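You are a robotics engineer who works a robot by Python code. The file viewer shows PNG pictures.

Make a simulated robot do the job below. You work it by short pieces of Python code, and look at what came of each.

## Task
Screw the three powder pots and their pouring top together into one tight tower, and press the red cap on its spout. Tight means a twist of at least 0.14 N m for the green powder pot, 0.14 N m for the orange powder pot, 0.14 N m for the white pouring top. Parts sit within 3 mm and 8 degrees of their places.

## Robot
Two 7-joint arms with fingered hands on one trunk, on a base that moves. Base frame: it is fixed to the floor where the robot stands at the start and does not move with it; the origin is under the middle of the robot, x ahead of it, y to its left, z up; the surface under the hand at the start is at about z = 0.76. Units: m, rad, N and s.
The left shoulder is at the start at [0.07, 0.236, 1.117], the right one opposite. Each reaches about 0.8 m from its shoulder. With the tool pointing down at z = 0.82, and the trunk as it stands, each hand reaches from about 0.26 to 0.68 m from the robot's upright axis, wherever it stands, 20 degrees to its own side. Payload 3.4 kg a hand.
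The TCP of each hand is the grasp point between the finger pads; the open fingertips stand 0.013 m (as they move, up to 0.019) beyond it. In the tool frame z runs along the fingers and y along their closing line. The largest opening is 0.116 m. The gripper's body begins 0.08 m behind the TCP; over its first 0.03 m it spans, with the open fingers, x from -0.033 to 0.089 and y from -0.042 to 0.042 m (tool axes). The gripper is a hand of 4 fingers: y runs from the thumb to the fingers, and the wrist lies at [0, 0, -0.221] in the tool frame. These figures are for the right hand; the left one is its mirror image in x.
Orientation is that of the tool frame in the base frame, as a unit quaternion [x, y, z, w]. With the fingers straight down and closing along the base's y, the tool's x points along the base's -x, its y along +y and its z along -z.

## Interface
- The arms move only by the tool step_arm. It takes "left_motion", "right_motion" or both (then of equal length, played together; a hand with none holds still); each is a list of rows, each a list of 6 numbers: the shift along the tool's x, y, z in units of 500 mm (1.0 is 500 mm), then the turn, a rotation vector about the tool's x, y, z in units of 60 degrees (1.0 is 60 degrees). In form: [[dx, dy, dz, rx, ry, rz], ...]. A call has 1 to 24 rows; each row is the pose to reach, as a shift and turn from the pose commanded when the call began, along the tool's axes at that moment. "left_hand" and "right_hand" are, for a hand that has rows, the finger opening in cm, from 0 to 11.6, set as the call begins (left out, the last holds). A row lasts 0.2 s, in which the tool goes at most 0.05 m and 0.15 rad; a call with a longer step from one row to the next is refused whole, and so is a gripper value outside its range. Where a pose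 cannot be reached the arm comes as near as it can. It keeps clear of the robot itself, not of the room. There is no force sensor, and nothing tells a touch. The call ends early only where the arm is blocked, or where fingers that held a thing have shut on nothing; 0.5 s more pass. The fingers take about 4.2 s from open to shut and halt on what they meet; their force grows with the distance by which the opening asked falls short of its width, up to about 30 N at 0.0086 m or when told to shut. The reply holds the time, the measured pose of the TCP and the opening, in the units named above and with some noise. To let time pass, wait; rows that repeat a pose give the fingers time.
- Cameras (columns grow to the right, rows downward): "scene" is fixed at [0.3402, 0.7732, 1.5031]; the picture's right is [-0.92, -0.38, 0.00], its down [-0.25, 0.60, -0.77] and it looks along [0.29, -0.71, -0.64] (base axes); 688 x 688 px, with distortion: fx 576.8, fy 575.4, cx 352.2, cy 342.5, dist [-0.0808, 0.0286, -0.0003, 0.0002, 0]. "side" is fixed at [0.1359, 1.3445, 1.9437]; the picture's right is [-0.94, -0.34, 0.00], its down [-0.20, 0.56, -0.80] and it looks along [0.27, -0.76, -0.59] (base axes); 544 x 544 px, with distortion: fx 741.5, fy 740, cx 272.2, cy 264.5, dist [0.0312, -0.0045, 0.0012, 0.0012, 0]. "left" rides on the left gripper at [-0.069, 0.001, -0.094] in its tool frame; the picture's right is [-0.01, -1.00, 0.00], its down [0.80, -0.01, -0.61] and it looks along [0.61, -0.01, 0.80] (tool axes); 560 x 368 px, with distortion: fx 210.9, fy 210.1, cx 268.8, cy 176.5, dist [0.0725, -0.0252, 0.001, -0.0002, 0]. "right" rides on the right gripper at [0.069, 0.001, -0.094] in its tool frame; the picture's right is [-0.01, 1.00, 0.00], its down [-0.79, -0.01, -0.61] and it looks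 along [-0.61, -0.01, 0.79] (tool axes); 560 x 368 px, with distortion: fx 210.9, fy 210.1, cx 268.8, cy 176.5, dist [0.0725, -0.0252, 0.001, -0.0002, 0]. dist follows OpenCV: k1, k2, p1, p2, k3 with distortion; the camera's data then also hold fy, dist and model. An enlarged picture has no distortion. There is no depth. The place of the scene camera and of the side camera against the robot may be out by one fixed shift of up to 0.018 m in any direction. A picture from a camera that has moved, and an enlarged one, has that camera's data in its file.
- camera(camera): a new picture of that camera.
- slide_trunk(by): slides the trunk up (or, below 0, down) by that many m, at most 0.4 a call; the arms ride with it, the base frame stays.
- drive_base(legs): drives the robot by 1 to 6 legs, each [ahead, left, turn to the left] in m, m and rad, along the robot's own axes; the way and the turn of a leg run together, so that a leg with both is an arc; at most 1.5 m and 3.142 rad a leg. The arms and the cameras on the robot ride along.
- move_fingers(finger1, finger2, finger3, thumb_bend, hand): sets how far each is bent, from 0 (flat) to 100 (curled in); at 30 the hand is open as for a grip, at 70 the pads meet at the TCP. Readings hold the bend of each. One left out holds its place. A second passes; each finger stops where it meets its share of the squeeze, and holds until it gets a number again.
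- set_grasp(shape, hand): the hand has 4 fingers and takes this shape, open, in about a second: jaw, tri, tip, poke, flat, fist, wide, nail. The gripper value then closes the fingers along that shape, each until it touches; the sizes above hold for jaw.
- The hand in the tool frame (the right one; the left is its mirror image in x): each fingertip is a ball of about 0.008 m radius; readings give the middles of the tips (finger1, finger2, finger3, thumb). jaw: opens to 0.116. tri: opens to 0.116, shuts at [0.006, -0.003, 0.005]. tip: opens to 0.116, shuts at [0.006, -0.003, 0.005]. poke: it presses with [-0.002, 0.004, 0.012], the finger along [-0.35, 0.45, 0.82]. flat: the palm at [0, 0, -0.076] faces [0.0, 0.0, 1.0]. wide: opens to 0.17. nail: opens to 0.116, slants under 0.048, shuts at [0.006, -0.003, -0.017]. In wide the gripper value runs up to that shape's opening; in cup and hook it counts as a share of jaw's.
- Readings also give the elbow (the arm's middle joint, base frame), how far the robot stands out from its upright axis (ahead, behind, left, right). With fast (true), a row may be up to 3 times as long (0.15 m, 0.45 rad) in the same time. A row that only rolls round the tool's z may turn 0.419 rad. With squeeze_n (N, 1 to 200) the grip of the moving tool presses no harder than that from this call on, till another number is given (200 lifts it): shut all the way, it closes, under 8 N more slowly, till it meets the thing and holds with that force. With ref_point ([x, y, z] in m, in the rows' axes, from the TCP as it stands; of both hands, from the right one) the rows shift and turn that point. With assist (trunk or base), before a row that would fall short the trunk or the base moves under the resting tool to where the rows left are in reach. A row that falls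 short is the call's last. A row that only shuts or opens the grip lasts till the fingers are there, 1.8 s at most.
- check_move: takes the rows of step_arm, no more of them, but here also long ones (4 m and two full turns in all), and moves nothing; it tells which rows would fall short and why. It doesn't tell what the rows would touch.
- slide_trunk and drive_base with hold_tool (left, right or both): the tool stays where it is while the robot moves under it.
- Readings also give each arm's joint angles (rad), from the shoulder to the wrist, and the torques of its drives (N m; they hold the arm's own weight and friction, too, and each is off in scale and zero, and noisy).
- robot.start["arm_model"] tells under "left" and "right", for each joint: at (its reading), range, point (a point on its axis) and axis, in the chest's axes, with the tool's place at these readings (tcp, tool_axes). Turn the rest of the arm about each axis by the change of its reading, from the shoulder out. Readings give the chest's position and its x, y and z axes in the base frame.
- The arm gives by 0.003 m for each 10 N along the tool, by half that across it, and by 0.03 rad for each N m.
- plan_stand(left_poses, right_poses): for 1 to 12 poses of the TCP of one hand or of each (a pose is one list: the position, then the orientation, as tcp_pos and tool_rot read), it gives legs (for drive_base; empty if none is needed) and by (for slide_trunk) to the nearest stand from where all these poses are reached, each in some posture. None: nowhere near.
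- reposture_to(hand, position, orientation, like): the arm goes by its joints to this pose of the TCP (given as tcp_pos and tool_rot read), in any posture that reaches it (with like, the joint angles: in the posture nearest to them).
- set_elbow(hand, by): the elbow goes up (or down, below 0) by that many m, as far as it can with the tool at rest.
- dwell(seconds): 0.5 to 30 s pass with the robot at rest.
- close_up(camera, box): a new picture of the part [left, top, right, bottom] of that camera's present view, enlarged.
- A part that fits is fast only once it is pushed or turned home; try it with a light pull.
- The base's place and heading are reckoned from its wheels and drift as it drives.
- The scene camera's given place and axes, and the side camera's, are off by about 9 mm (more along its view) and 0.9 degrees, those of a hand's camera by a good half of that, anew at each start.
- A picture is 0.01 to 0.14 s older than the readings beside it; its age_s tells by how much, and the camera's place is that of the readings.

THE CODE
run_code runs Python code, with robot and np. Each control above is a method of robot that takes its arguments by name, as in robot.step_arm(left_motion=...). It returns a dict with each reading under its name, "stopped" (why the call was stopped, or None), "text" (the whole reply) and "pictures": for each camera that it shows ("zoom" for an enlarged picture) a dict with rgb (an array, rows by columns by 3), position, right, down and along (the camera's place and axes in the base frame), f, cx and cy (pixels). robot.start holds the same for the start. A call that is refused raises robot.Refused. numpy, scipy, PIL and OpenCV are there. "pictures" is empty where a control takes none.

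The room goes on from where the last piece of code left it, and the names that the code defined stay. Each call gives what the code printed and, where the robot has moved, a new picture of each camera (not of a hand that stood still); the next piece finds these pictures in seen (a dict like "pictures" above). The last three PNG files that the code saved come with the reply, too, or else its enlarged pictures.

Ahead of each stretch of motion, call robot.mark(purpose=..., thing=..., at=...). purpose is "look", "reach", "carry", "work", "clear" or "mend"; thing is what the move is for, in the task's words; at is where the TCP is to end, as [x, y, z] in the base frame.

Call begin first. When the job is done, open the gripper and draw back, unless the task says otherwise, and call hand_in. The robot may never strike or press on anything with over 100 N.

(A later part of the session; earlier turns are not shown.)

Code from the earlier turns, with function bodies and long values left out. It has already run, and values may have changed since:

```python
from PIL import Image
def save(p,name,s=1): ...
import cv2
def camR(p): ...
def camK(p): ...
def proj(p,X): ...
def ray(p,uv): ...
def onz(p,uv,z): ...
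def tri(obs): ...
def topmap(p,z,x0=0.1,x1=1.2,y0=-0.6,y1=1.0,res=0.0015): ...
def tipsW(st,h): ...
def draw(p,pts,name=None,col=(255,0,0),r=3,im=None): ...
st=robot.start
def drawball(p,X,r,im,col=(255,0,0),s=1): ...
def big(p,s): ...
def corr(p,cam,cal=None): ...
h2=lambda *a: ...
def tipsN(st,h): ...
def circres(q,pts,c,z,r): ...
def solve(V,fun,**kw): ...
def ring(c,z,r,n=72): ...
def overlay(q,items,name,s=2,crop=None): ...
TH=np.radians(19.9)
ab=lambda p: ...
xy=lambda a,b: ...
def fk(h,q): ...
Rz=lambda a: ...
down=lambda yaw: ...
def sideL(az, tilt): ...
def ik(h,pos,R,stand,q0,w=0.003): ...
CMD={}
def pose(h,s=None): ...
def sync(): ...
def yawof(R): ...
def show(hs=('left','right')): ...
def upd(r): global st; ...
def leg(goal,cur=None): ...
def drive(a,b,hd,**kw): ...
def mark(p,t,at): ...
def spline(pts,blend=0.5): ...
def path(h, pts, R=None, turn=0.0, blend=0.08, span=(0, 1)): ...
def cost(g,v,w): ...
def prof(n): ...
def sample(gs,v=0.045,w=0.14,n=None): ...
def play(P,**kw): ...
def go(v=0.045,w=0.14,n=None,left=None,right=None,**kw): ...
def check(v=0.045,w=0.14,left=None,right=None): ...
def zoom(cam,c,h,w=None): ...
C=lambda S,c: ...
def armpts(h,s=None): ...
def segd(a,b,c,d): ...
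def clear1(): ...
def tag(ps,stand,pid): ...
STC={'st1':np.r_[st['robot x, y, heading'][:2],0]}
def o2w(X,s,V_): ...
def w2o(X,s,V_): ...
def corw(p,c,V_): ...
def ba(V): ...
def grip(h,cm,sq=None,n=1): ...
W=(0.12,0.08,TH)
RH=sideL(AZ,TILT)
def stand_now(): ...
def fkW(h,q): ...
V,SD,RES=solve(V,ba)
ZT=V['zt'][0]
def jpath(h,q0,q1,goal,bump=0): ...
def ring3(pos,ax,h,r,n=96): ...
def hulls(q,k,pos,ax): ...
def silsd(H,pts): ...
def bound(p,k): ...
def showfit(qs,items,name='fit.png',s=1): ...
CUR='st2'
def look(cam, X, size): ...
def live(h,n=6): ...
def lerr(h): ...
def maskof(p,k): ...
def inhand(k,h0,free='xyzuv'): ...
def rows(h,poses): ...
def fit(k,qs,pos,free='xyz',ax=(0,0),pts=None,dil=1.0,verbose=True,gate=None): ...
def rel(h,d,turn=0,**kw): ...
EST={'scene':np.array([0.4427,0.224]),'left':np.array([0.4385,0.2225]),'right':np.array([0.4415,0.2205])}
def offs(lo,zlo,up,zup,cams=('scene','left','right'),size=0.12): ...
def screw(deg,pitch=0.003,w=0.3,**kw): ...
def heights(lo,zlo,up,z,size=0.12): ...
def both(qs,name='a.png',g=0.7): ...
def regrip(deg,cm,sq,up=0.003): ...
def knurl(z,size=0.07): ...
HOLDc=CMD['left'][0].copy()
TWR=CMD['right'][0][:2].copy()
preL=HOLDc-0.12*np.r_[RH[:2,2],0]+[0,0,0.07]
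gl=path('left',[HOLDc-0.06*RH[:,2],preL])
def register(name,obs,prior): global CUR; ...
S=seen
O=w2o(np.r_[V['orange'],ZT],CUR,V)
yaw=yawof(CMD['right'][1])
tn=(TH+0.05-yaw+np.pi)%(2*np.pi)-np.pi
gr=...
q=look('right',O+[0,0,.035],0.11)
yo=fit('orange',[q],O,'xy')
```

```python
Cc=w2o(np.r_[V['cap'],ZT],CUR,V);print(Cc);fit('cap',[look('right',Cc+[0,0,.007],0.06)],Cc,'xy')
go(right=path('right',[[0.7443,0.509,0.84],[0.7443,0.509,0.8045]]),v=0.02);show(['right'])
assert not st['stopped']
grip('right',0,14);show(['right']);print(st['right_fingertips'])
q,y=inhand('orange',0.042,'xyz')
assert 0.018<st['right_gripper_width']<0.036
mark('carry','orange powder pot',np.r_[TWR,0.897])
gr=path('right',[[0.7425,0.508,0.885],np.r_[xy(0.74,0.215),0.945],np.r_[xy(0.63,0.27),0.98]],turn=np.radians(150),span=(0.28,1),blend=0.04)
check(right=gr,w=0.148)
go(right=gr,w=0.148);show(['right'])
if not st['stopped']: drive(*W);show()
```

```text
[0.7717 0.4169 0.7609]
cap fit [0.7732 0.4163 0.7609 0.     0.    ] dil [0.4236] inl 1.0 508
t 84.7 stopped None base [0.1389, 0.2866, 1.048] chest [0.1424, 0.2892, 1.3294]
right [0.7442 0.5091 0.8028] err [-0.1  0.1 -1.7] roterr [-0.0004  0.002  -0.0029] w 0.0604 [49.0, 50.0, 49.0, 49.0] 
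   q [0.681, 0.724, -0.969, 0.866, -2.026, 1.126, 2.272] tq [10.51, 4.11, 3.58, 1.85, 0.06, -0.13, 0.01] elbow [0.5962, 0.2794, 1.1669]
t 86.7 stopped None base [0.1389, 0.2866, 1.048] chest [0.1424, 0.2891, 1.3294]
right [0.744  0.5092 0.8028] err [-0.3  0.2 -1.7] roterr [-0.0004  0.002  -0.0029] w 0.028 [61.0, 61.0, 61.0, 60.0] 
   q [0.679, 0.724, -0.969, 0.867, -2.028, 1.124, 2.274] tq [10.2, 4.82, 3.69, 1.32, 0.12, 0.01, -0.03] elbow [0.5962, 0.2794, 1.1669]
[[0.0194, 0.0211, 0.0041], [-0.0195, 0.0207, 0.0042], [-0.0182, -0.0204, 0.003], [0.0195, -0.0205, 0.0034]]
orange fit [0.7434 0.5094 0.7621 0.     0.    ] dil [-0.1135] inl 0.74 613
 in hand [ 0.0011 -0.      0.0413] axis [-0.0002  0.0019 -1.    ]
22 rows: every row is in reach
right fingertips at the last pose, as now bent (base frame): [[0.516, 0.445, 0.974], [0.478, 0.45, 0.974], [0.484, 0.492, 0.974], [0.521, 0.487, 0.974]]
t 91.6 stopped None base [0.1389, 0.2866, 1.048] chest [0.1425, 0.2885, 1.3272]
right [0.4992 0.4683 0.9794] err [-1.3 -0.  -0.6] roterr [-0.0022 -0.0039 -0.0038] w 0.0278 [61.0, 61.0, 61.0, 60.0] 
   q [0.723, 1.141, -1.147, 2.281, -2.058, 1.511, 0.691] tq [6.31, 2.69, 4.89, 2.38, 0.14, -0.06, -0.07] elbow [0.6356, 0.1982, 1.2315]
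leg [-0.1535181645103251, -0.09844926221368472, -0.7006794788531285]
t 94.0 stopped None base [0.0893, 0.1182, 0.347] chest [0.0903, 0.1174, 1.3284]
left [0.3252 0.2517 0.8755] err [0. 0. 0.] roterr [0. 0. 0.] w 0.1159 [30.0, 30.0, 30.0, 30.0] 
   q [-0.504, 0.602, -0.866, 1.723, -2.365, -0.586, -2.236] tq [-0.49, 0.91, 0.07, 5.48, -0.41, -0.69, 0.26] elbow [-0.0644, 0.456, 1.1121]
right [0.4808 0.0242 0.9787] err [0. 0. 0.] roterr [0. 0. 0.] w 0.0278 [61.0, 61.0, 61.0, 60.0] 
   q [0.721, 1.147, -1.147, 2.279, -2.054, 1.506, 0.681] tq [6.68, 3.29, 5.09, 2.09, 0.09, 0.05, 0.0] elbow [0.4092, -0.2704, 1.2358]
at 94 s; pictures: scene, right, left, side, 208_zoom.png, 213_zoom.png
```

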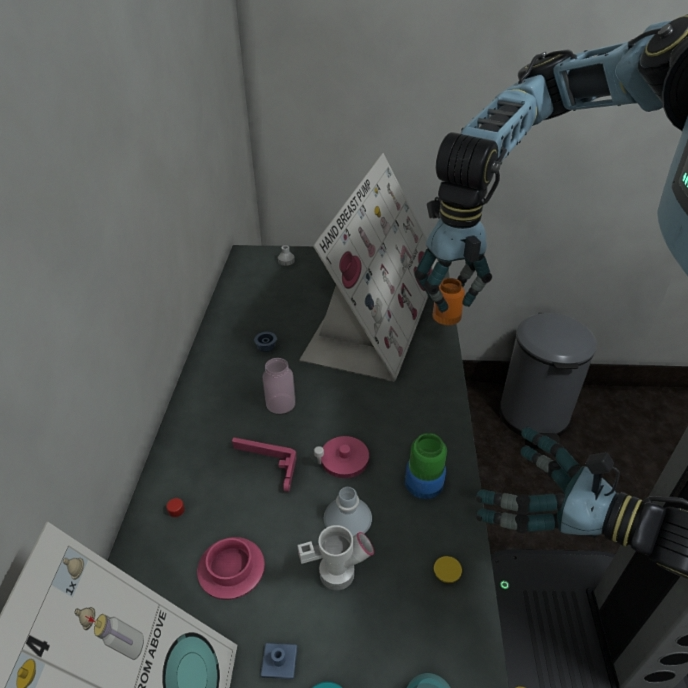

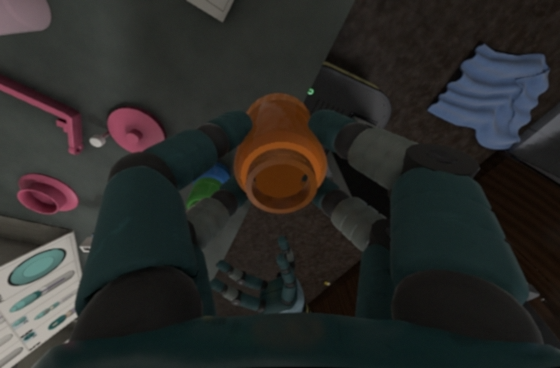

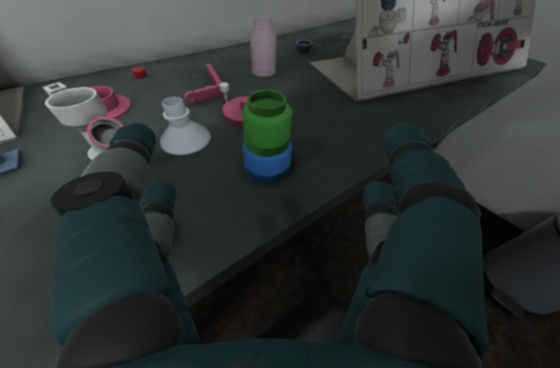

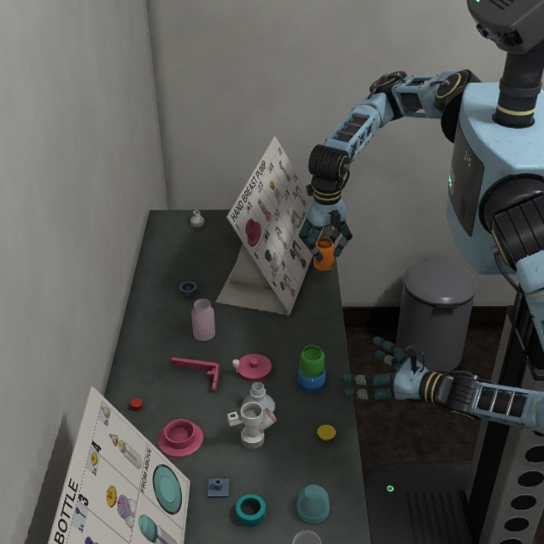

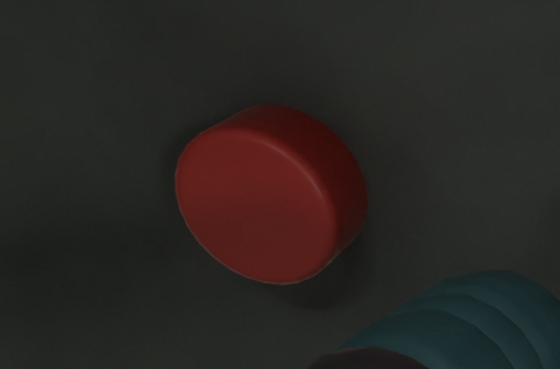

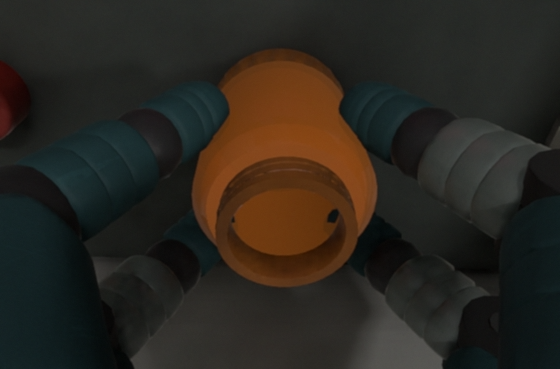

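```python
STC['st4']=np.r_[st['robot x, y, heading'][:2],0];V['st4']=V['st2'].copy();CUR='st4'
HG=0.0408
def tower(cam,ks=(('blue',0),('green',HG)),size=0.15,c=None):
    c=EST[cam] if c is None else c
    q=look(cam,np.r_[c,ZT+ks[-1][1]+0.01],size);r=[fit(k,[q],np.r_[c,ZT+h],'xy',gate=0.008) for k,h in ks];return q,r
q,r=tower('scene');fit('green',[q],np.r_[r[0][:2],ZT+HG],'z',gate=0.004)
q,r=tower('left');fit('green',[q],np.r_[r[0][:2],ZT+HG],'z',gate=0.004);q2,y=inhand('orange',0.042,'xyz')
TL_=(r[0][:2]+r[1][:2])/2;d=TL_-np.array([0.4393,0.2212]);print('shift',d)
assert np.linalg.norm(d)<0.012
H2=np.r_[TL_,ZT+0.025]-RH@np.array([0.019,0,0.004])-0.0035*np.r_[RH[:2,2],0]
TW2=TWR+d
gl=path('left',[H2-0.06*RH[:,2],H2],R=RH)
yaw=yawof(CMD['right'][1])
gr=path('right',[np.r_[TW2,0.95],np.r_[TW2,0.922]],R=down(yaw+3.25),turn=3.25,blend=0.028)
check(left=gl,right=gr,w=0.148)
go(left=gl,right=gr,w=0.148);show()
q,r=tower('left');print(tipsW(st,'left'))
```

```text
blue fit [0.4451 0.2234 0.7609 0.     0.    ] dil [-1.1004] inl 0.8 327
green fit [0.4451 0.2236 0.8017 0.     0.    ] dil [-0.845] inl 0.86 743
green fit [0.4451 0.2234 0.8014 0.     0.    ] dil [-0.791] inl 0.87 743
blue fit [0.4404 0.224  0.7609 0.     0.    ] dil [-0.5937] inl 0.87 349
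green fit [0.4395 0.2242 0.8017 0.     0.    ] dil [-2.1037] inl 0.83 513
green fit [0.4404 0.224  0.801  0.     0.    ] dil [-1.6725] inl 0.84 513
orange fit [0.4841 0.0231 0.9379 0.     0.    ] dil [-0.2328] inl 0.75 616
 in hand [0.0009 0.     0.0413] axis [ 0.0002  0.0014 -1.    ]
shift [0.0007 0.0029]
24 rows: every row is in reach
left fingertips at the last pose, as now bent (base frame): [[0.461, 0.286, 0.823], [0.454, 0.288, 0.786], [0.42, 0.16, 0.786], [0.426, 0.159, 0.823]]
right fingertips at the last pose, as now bent (base frame): [[0.44, 0.249, 0.918], [0.469, 0.224, 0.918], [0.441, 0.192, 0.917], [0.413, 0.217, 0.917]]
t 100.1 stopped None base [0.0894, 0.1182, 0.347] chest [0.0906, 0.1169, 1.3284]
left [0.436  0.2241 0.8061] err [-0.  -1.   0.8] roterr [ 0.0009 -0.0019  0.0001] w 0.1159 [30.0, 30.0, 30.0, 30.0] 
   q [-0.106, 0.271, -0.99, 1.169, -2.419, -0.604, -2.068] tq [2.6, -1.53, 0.75, 5.05, -0.36, -0.78, 0.19] elbow [0.044, 0.4022, 1.0585]
right [0.4407 0.2196 0.9211] err [-0.5 -2.6 -0.9] roterr [ 0.0033  0.003  -0.0025] w 0.027 [61.0, 61.0, 61.0, 60.0] 
   q [1.11, 0.393, -1.674, 1.784, -2.054, 1.4, -2.187] tq [9.81, -2.41, 6.01, 2.13, 0.12, -0.14, -0.07] elbow [0.4848, -0.0756, 1.2097]
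blue fit [0.4415 0.2231 0.7609 0.     0.    ] dil [-0.1381] inl 0.84 308
green fit [0.4402 0.2237 0.8017 0.     0.    ] dil [-3.7134] inl 0.65 551
[[0.4616 0.2858 0.8243]
 [0.4558 0.2874 0.7874]
 [0.4209 0.1597 0.7871]
 [0.4262 0.1587 0.8241]]
at 100 s; pictures: scene, right, left, side, 221_zoom.png, 224_zoom.png, 228_zoom.png
```

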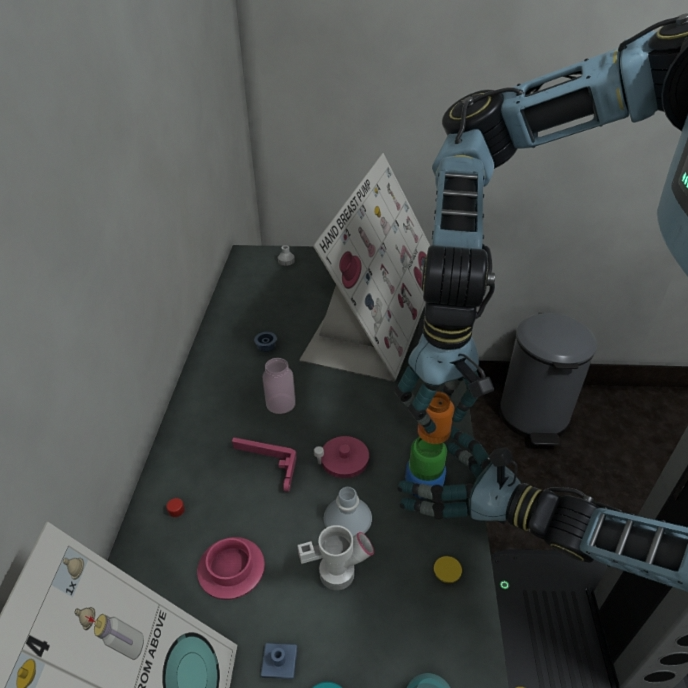

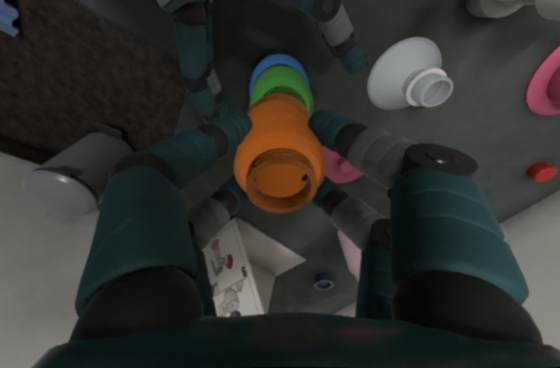

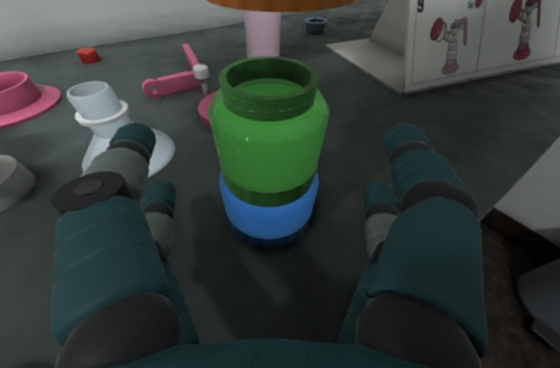

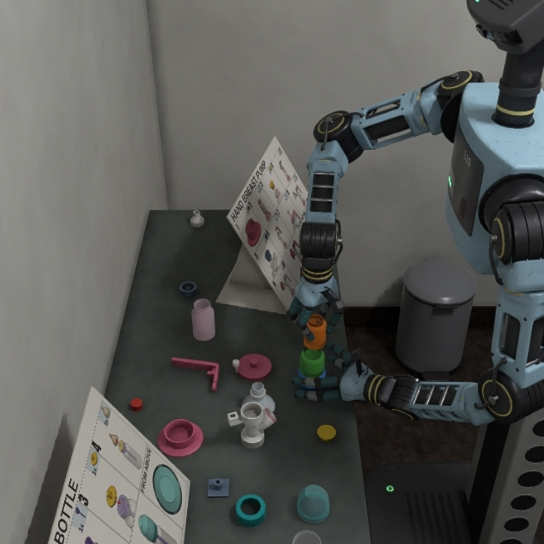

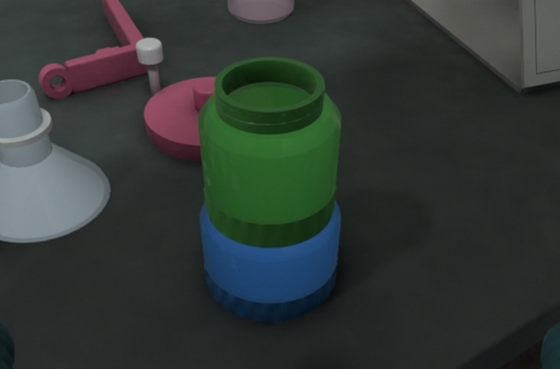

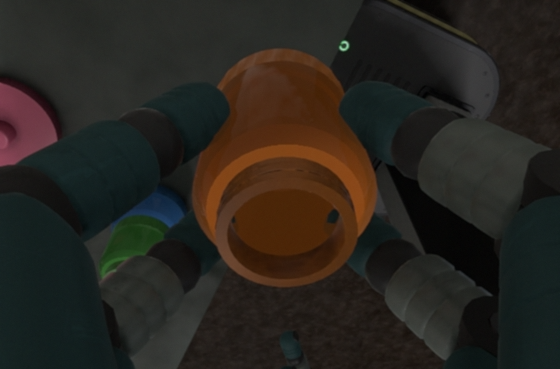

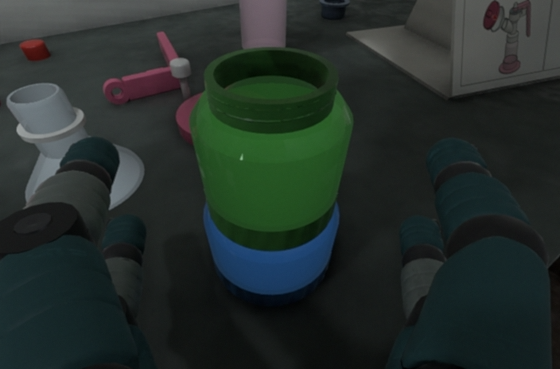

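```python
gr=path('right',[np.r_[TW2+[0.0008,0.0012],0.9035]],turn=0.76)
check(right=gr)
go(left=path('left',[CMD['left'][0]+[0,0,1e-7]]),right=gr,n=13,left_hand=0,squeeze_n=16);show();print(st['left_fingertips'])
HG=0.0404
EST.update(scene=np.array([0.4451,0.2235]),left=np.array([0.441,0.2232]),right=TW2+[0.001,0])
def offs(lo,zlo,up,zup,cams=('scene','left','right'),size=0.12,gate=0.004):
    out=[]
    for c in cams:
        q=look(c,np.r_[EST[c],zup+0.005],size)
        yb=fit(lo,[q],np.r_[EST[c],zlo],'xy',gate=gate,verbose=False);EST[c]=yb[:2]
        yg=fit(up,[q],np.r_[EST[c],zup],'xy',gate=gate,verbose=False);y3=fit(up,[q],yg[:3],'xyz',gate=0.003,verbose=False)
        d=(yg-yb)[:2];v=yb[:2]-q['position'][:2];v/=np.linalg.norm(v)
        print(c,'low',yb[:2],'d mm',np.round(d*1e3,1),'lat dir',np.round([-v[1],v[0]],2),round(d@[-v[1],v[0]]*1e3,1),'3d',np.round((y3-yb)[:3]*1e3,1))
        out.append((q,yb,yg))
    ims=[]
    for q,yb,yg in out[:2]:
        showfit([q],[(lo,yb),(up,yg)],'a.png');i=np.array(Image.open('a.png'));ims.append(cv2.resize(i,None,fx=600/i.shape[0],fy=600/i.shape[0],interpolation=cv2.INTER_CUBIC))
    Image.fromarray(np.concatenate(ims,1)).save('a.png')
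    return out
o=offs('green',ZT+HG,'orange',pose('right')[0][2]-0.0413)
```

```text
8 rows: every row is in reach
right fingertips at the last pose, as now bent (base frame): [[0.422, 0.242, 0.898], [0.46, 0.243, 0.899], [0.461, 0.201, 0.899], [0.424, 0.199, 0.899]]
t 103.3 stopped None base [0.0894, 0.1182, 0.347] chest [0.0907, 0.1169, 1.3284]
left [0.436  0.2241 0.8061] err [-0.  -1.   0.8] roterr [-0.0004 -0.0017  0.0016] w 0.0506 [51.0, 49.0, 52.0, 54.0] 
   q [-0.106, 0.271, -0.99, 1.169, -2.419, -0.604, -2.068] tq [2.58, -1.73, 0.78, 5.3, -0.37, -0.83, 0.19] elbow [0.044, 0.4022, 1.0585]
right [0.441  0.2198 0.9031] err [-1.  -3.6 -0.4] roterr [0.002  0.     0.0029] w 0.0277 [61.0, 61.0, 61.0, 60.0] 
   q [1.178, 0.36, -1.798, 1.737, -2.014, 1.292, -2.927] tq [10.34, -1.3, 5.65, 2.1, 0.1, -0.05, 0.04] elbow [0.489, -0.0655, 1.2207]
[[-0.0198, 0.0355, 0.0044], [0.0184, 0.0383, 0.0036], [0.0187, -0.0338, 0.0057], [-0.0191, -0.032, 0.0046]]
scene low [0.4455 0.2239] d mm [-3.1 -1.3] lat dir [0.98 0.19] -3.3 3d [-2.2 -6.5 54.8]
left low [0.4426 0.2239] d mm [-6.4 -2.1] lat dir [0.24 0.97] -3.5 3d [-3.1 -2.3 59.1]
right low [0.4471 0.2238] d mm [-3.4 -1.9] lat dir [-0.14  0.99] -1.4 3d [-3.3 -2.1 60.3]
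at 103 s; pictures: scene, right, left, side, a.png
```

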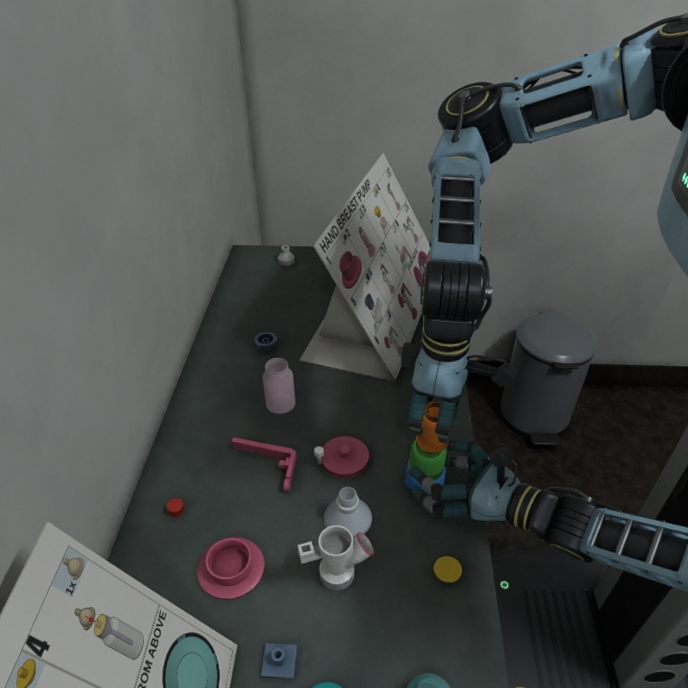

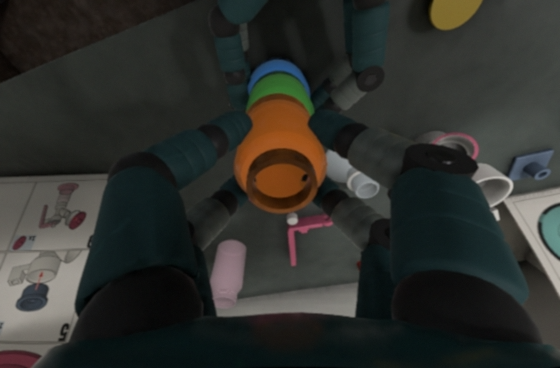

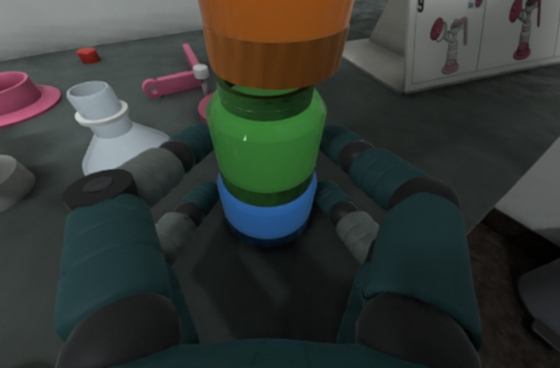

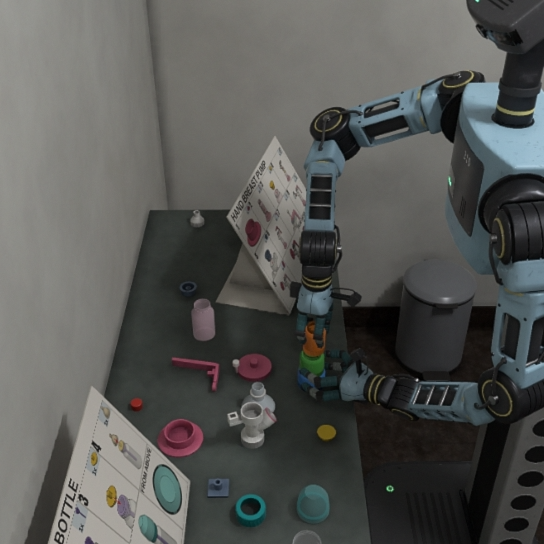

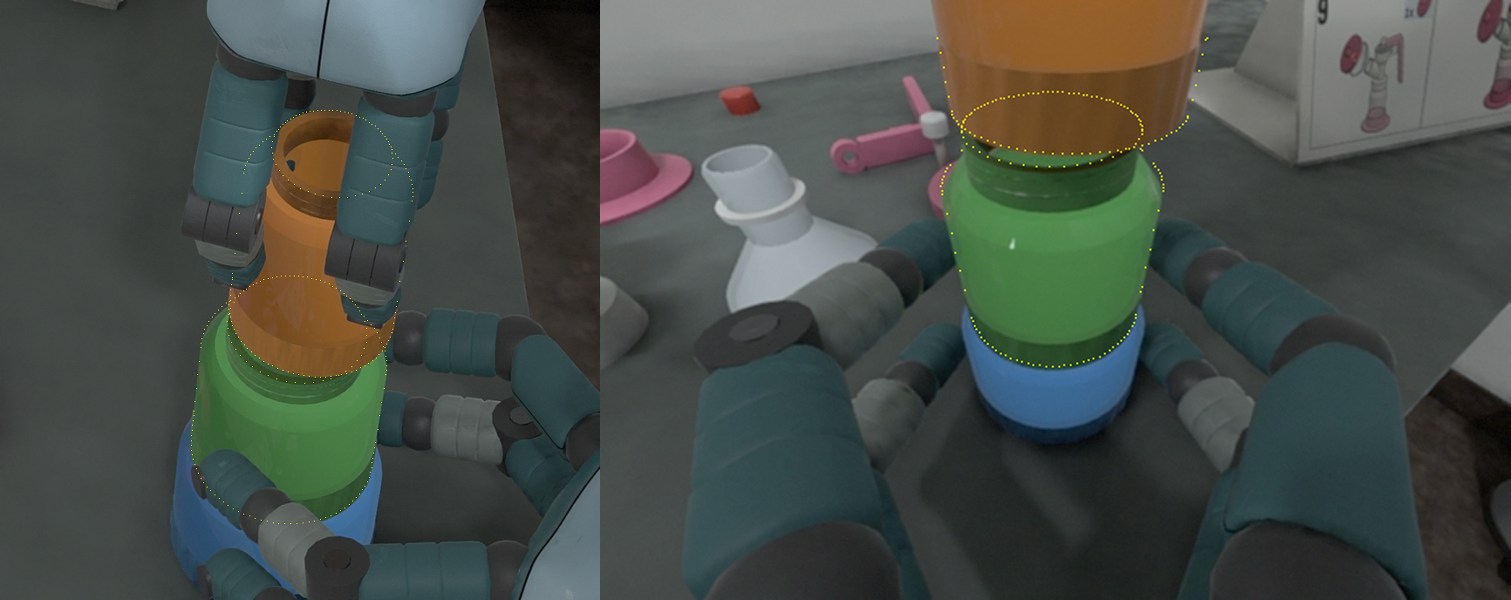

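```python
rel('right',[0.0028,0.0025,-0.004],n=3);show(['right'])
o=offs('green',ZT+HG,'orange',pose('right')[0][2]-0.0423)
```

```text
t 104.5 stopped None base [0.0894, 0.1182, 0.347] chest [0.0905, 0.1169, 1.3284]
right [0.4446 0.2244 0.8993] err [-0.2 -1.5 -0.2] roterr [0.002  0.     0.0029] w 0.0277 [61.0, 62.0, 61.0, 60.0] 
   q [1.173, 0.347, -1.798, 1.709, -2.014, 1.283, -2.939] tq [9.94, -1.61, 5.86, 2.03, 0.1, -0.07, -0.01] elbow [0.488, -0.0621, 1.2182]
scene low [0.4452 0.2245] d mm [0.2 0.1] lat dir [0.98 0.19] 0.2 3d [ 1.  -4.2 50.9]
left low [0.4426 0.2249] d mm [-4.6  0.2] lat dir [0.23 0.97] -0.8 3d [ 0.5 -1.1 54.2]
right low [0.446  0.2251] d mm [-0.8 -1. ] lat dir [-0.13  0.99] -0.9 3d [-0.6 -1.  55.5]
at 105 s; pictures: scene, right, side, a.png
```

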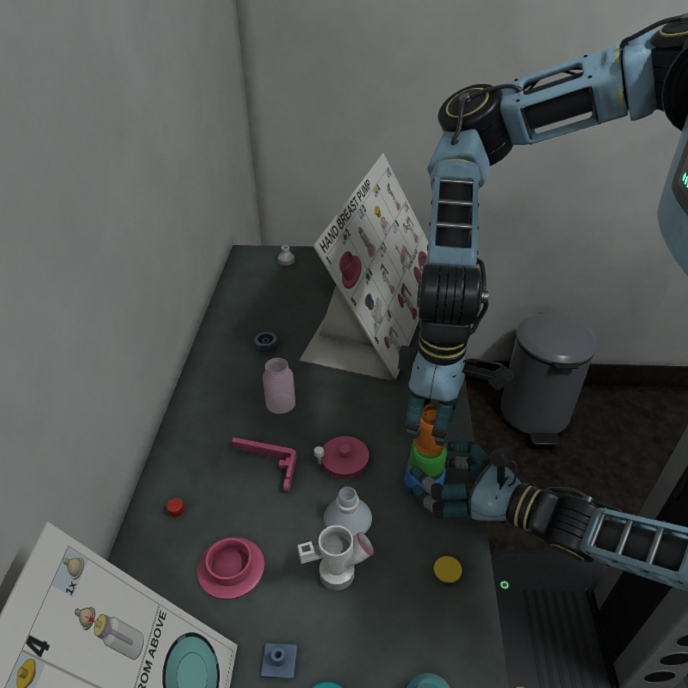

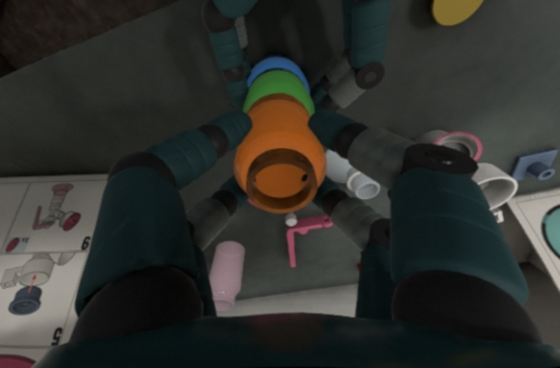

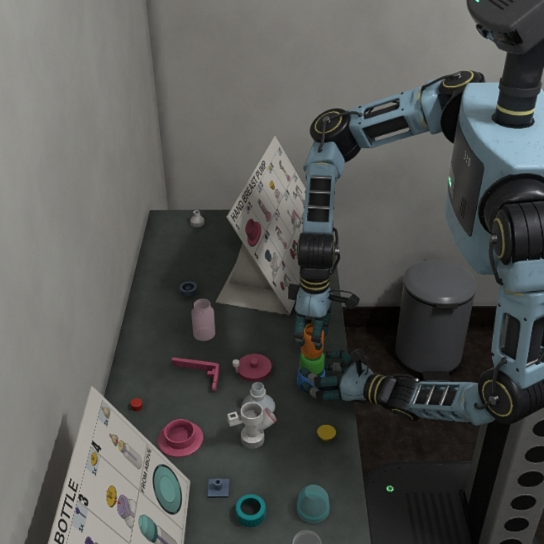

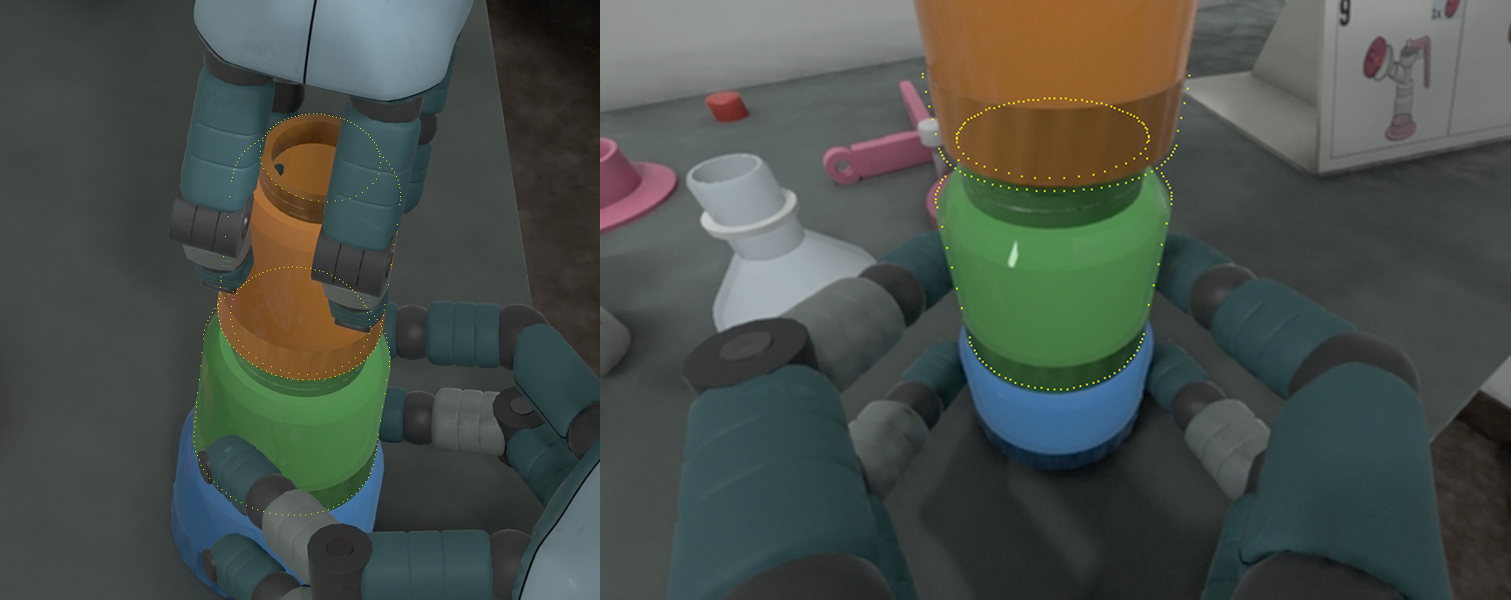

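```python
rel('right',[0.0,0.0007,-0.0055],n=4);show(['right'])
def gap(lo,zlo,up,z,size=0.1):
    q=look('left',np.r_[EST['left'],z-0.005],size)
    yb=fit(lo,[q],np.r_[EST['left'],zlo],'xy',gate=0.002,verbose=False)
    y=fit(up,[q],np.r_[yb[:2],z],'xyz',gate=0.003,verbose=False);print('left',yb[:2],np.round((y-yb)[:3]*1e3,1));return q
q=gap('green',ZT+HG,'orange',ZT+HG+0.052);inhand('orange',0.041,'xyz')
both([look('scene',np.r_[EST['scene'],0.86],0.1),q])
```

```text
t 105.9 stopped None base [0.0894, 0.1182, 0.347] chest [0.0919, 0.1163, 1.3283]
right [0.4446 0.2242 0.8954] err [-0.2 -2.4  1.4] roterr [0.002  0.     0.0029] w 0.0287 [61.0, 62.0, 61.0, 60.0] 
   q [1.166, 0.342, -1.803, 1.695, -2.019, 1.274, -2.941] tq [9.64, -1.35, 4.34, 0.83, 0.12, 0.08, -0.01] elbow [0.4842, -0.0602, 1.2189]
left [0.4437 0.2251] [ 0.4  0.1 50. ]
orange fit [0.4451 0.2241 0.8521 0.     0.    ] dil [0.0023] inl 0.67 603
 in hand [-0.0002  0.      0.0423] axis [-0.0008  0.0018 -1.    ]
at 106 s; pictures: scene, right, side, a.png
```

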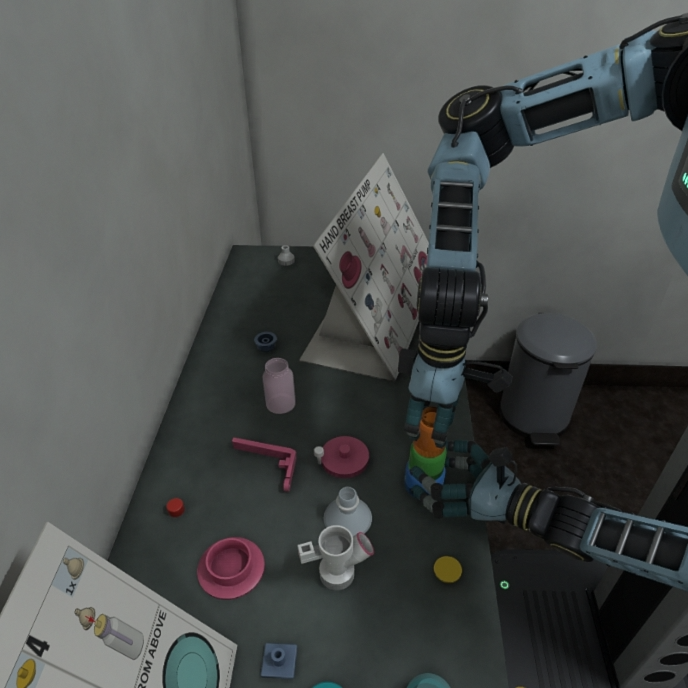

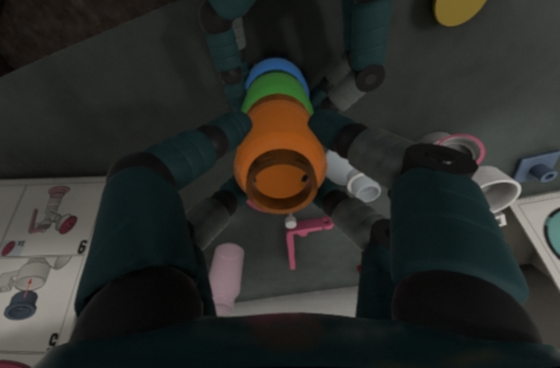

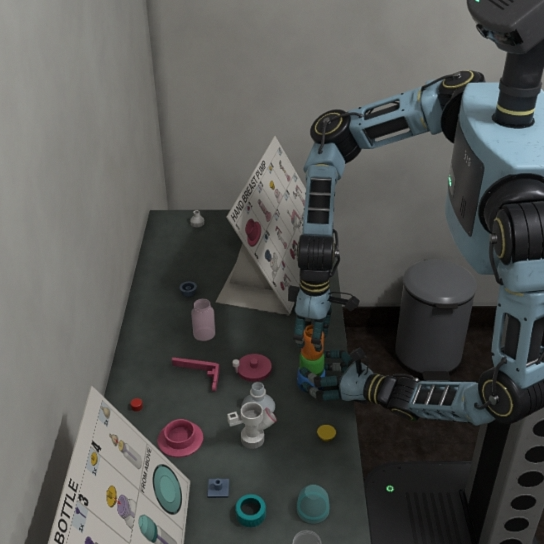

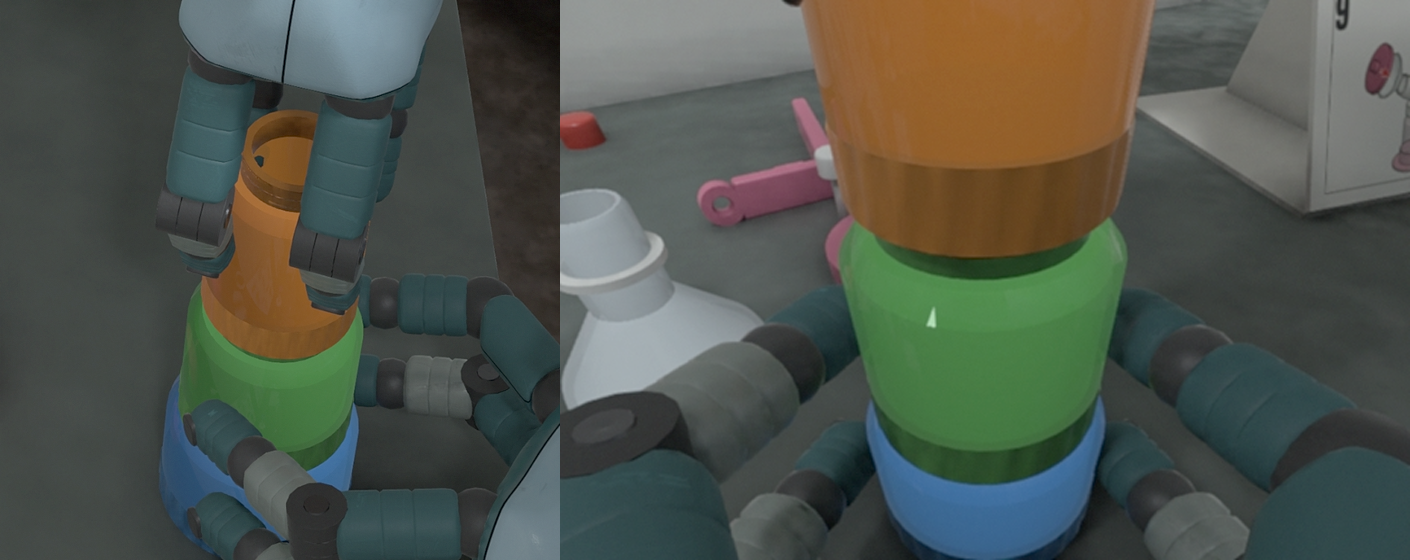

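```python
def maxturn(sign,cands):
    for dg in cands:
        P=[(CMD['right'][0],Rz(sign*np.radians(a))@CMD['right'][1]) for a in np.linspace(0,dg,22)[1:]]
        if robot.check_move(right_motion=rows('right',P))['text'].startswith('every'): return dg
m=maxturn(-1,[372,368,364,360,355,345]);print(m)
mark('work','orange powder pot',CMD['right'][0]-[0,0,0.006])
screw(m-2,w=0.33);tot=m-2
q=gap('green',ZT+HG,'orange',ZT+HG+0.048)
both([look('scene',np.r_[EST['scene'],0.86],0.1),q])
```

```text
372
t 110.9 j7 3.011 tq7 -0.02 z 0.8917 err [-0.4 -0.7  0.8] yawerr 0.0013 w 0.0281 Ltq [-0.32, -0.95, 0.25] 
  tips [[0.0184, 0.0205, 0.0043], [-0.0196, 0.0202, 0.0038], [-0.0186, -0.0197, 0.0039], [0.0188, -0.021, 0.0045]]
left [0.4435 0.2254] [ 0.5  0.  47.1]
at 111 s; pictures: scene, right, side, a.png
```

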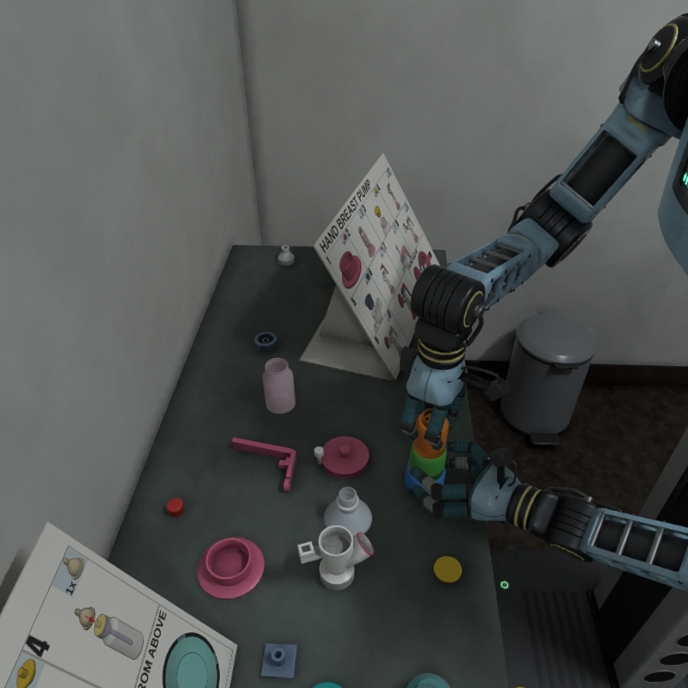

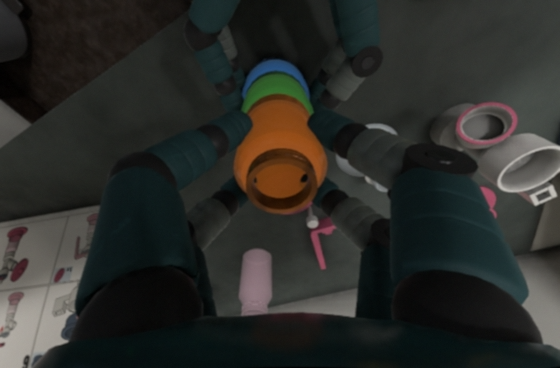

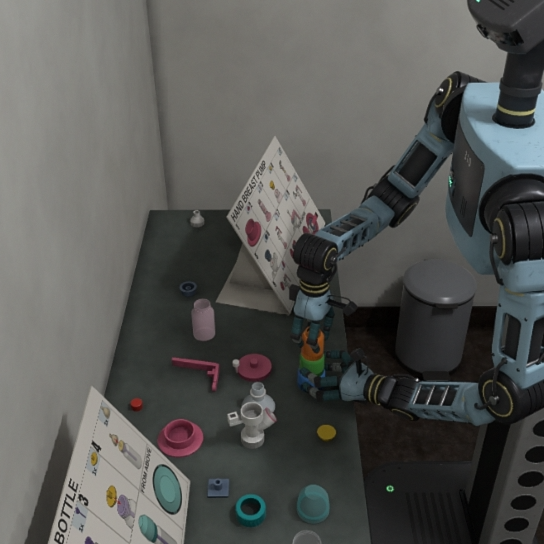

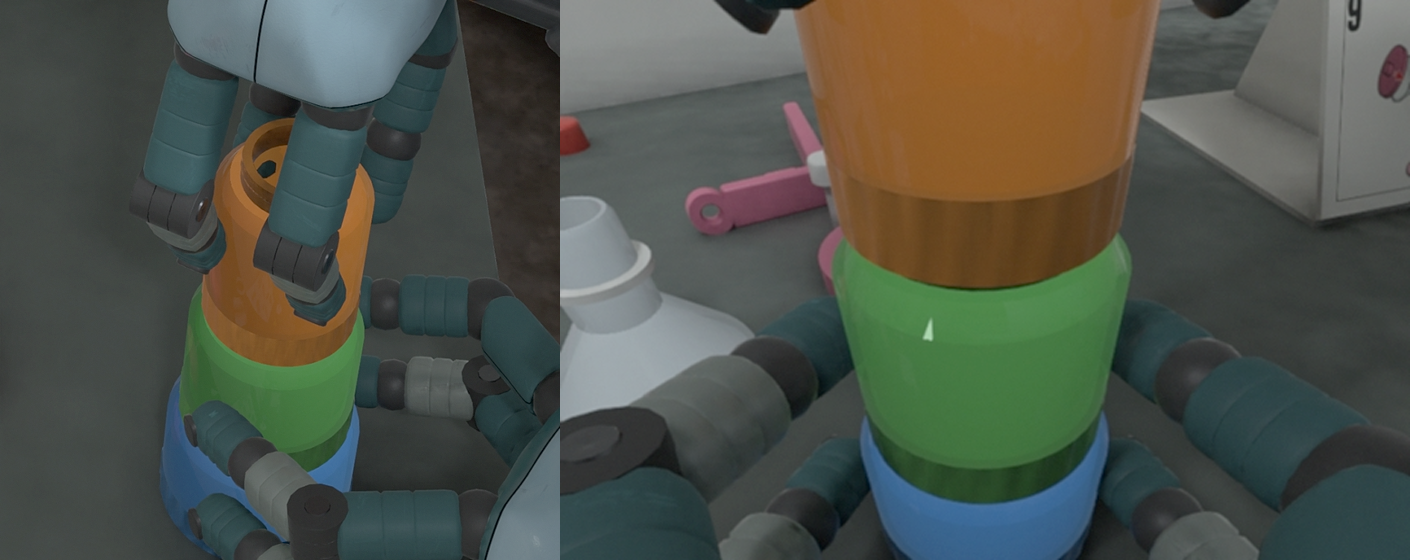

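```python
regrip(365,4.6,14,0.0005)
screw(140);tot+=140
while tot<735 and not st['stopped'] and st['right_joint torques'][6]<0.12:
    d=min(30,738-tot);screw(d);tot+=d
print(tot)
q=gap('green',ZT+HG,'orange',ZT+HG+0.046)
both([look('scene',np.r_[EST['scene'],0.86],0.1),q])
```

```text
back: j7 -2.801 tq7 -0.05 None
closed w 0.0282 tq7 -0.02 [0.4453 0.2241 0.8904]
t 120.3 j7 -0.456 tq7 0.07 z 0.8894 err [-0.9 -2.3 -0.9] yawerr 0.0015 w 0.0282 Ltq [-0.59, -0.46, 0.0] 
  tips [[0.0184, 0.0217, 0.004], [-0.0189, 0.0193, 0.0045], [-0.0195, -0.0192, 0.0043], [0.0192, -0.0208, 0.0035]]
t 121.6 j7 0.026 tq7 0.02 z 0.8892 err [-0.5 -1.8 -0.8] yawerr -0.0003 w 0.0282 Ltq [-0.44, -0.22, 0.11] 
  tips [[0.0184, 0.0217, 0.004], [-0.0189, 0.0193, 0.0045], [-0.0195, -0.0192, 0.0043], [0.0197, -0.0218, 0.0037]]
t 123.0 j7 0.515 tq7 -0.04 z 0.8898 err [-1.8 -0.5  0. ] yawerr 0.0027 w 0.0294 Ltq [-0.28, -0.53, 0.22] 
  tips [[0.0192, 0.0224, 0.005], [-0.0191, 0.0201, 0.005], [-0.0186, -0.02, 0.0044], [0.0197, -0.0218, 0.0037]]
t 124.4 j7 0.998 tq7 0.03 z 0.8896 err [-1.5 -0.4  0.1] yawerr 0.0011 w 0.0288 Ltq [-0.12, -0.45, 0.3] 
  tips [[0.0192, 0.0224, 0.005], [-0.0191, 0.0201, 0.005], [-0.0186, -0.02, 0.0044], [0.0197, -0.0218, 0.0037]]
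t 125.8 j7 1.471 tq7 0.01 z 0.8884 err [-0.8 -1.1 -0.9] yawerr 0.0012 w 0.0288 Ltq [0.05, -0.7, 0.35] 
  tips [[0.0192, 0.0224, 0.005], [-0.0187, 0.0187, 0.0031], [-0.0187, -0.0191, 0.0041], [0.0197, -0.0218, 0.0037]]
t 127.2 j7 1.939 tq7 -0.02 z 0.8888 err [ 0.  -2.2 -0.2] yawerr -0.001 w 0.0291 Ltq [0.14, -0.67, 0.31] 
  tips [[0.0192, 0.0224, 0.005], [-0.0187, 0.0187, 0.0031], [-0.0194, -0.0199, 0.0039], [0.0197, -0.0218, 0.0037]]
t 128.4 j7 2.395 tq7 0.04 z 0.8886 err [ 0.1 -1.7 -0.2] yawerr 0.0015 w 0.0287 Ltq [-0.11, -0.8, 0.3] 
  tips [[0.0192, 0.0224, 0.005], [-0.0187, 0.0187, 0.0031], [-0.0194, -0.0199, 0.0039], [0.0197, -0.0218, 0.0037]]
t 129.8 j7 2.84 tq7 0.19 z 0.8885 err [ 0.2 -1.9 -0. ] yawerr 0.0037 w 0.0284 Ltq [0.03, -0.7, 0.3] 
  tips [[0.0192, 0.0224, 0.005], [-0.0187, 0.0187, 0.0031], [-0.0192, -0.0181, 0.0045], [0.0197, -0.0218, 0.0037]]
720
left [0.4416 0.2262] [-0.4  0.1 44.5]
at 130 s; pictures: scene, right, side, a.png
```

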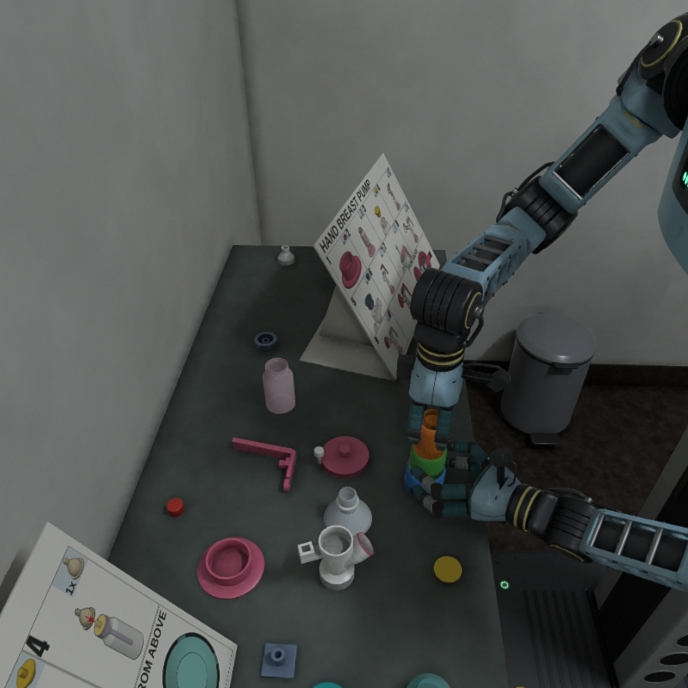

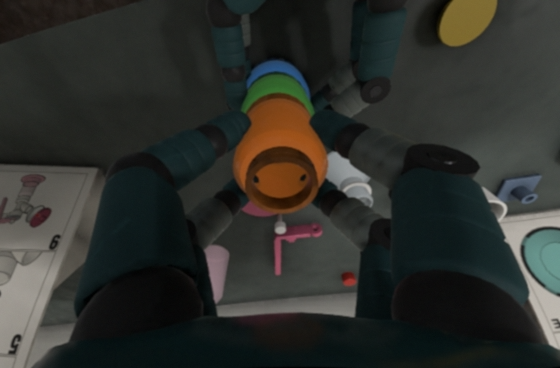

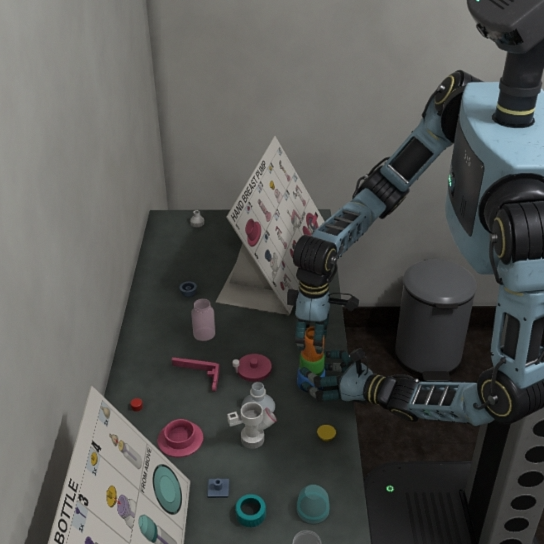

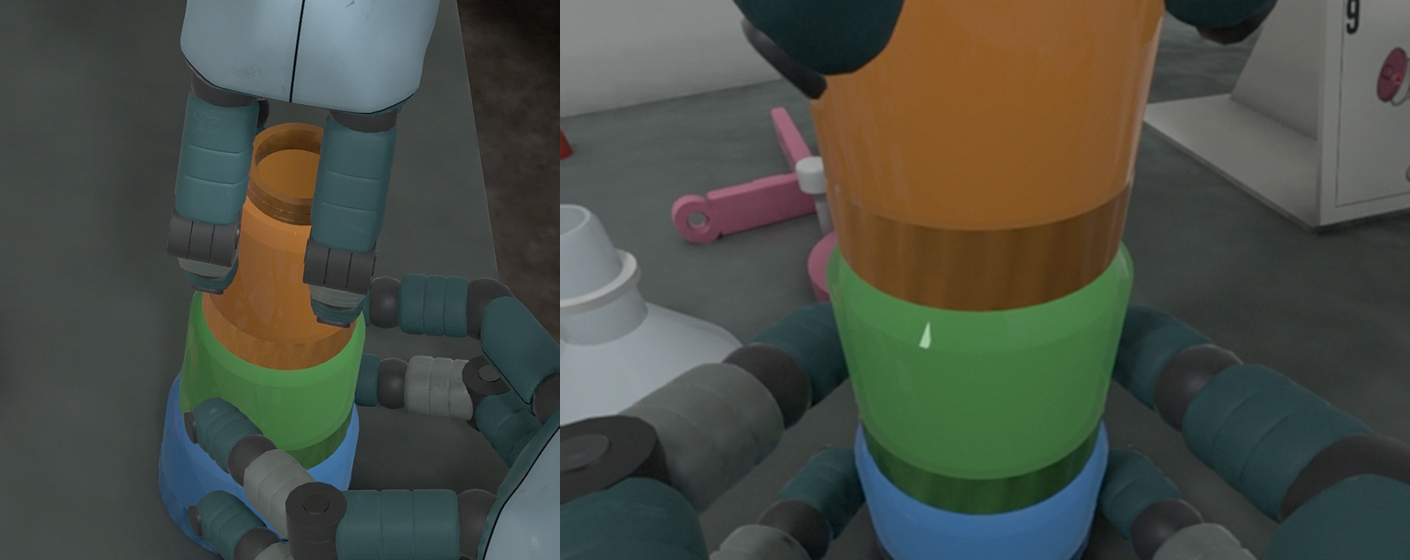

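```python
screw(10)
```

```text
t 130.7 j7 2.976 tq7 0.6 z 0.8885 err [-0.1 -1.8  0.1] yawerr 0.0161 w 0.0287 Ltq [0.15, -0.67, 0.3] 
  tips [[0.0192, 0.0224, 0.005], [-0.0187, 0.0187, 0.0031], [-0.0194, -0.0176, 0.0044], [0.0197, -0.0218, 0.0037]]
at 131 s; pictures: scene, right, side
```

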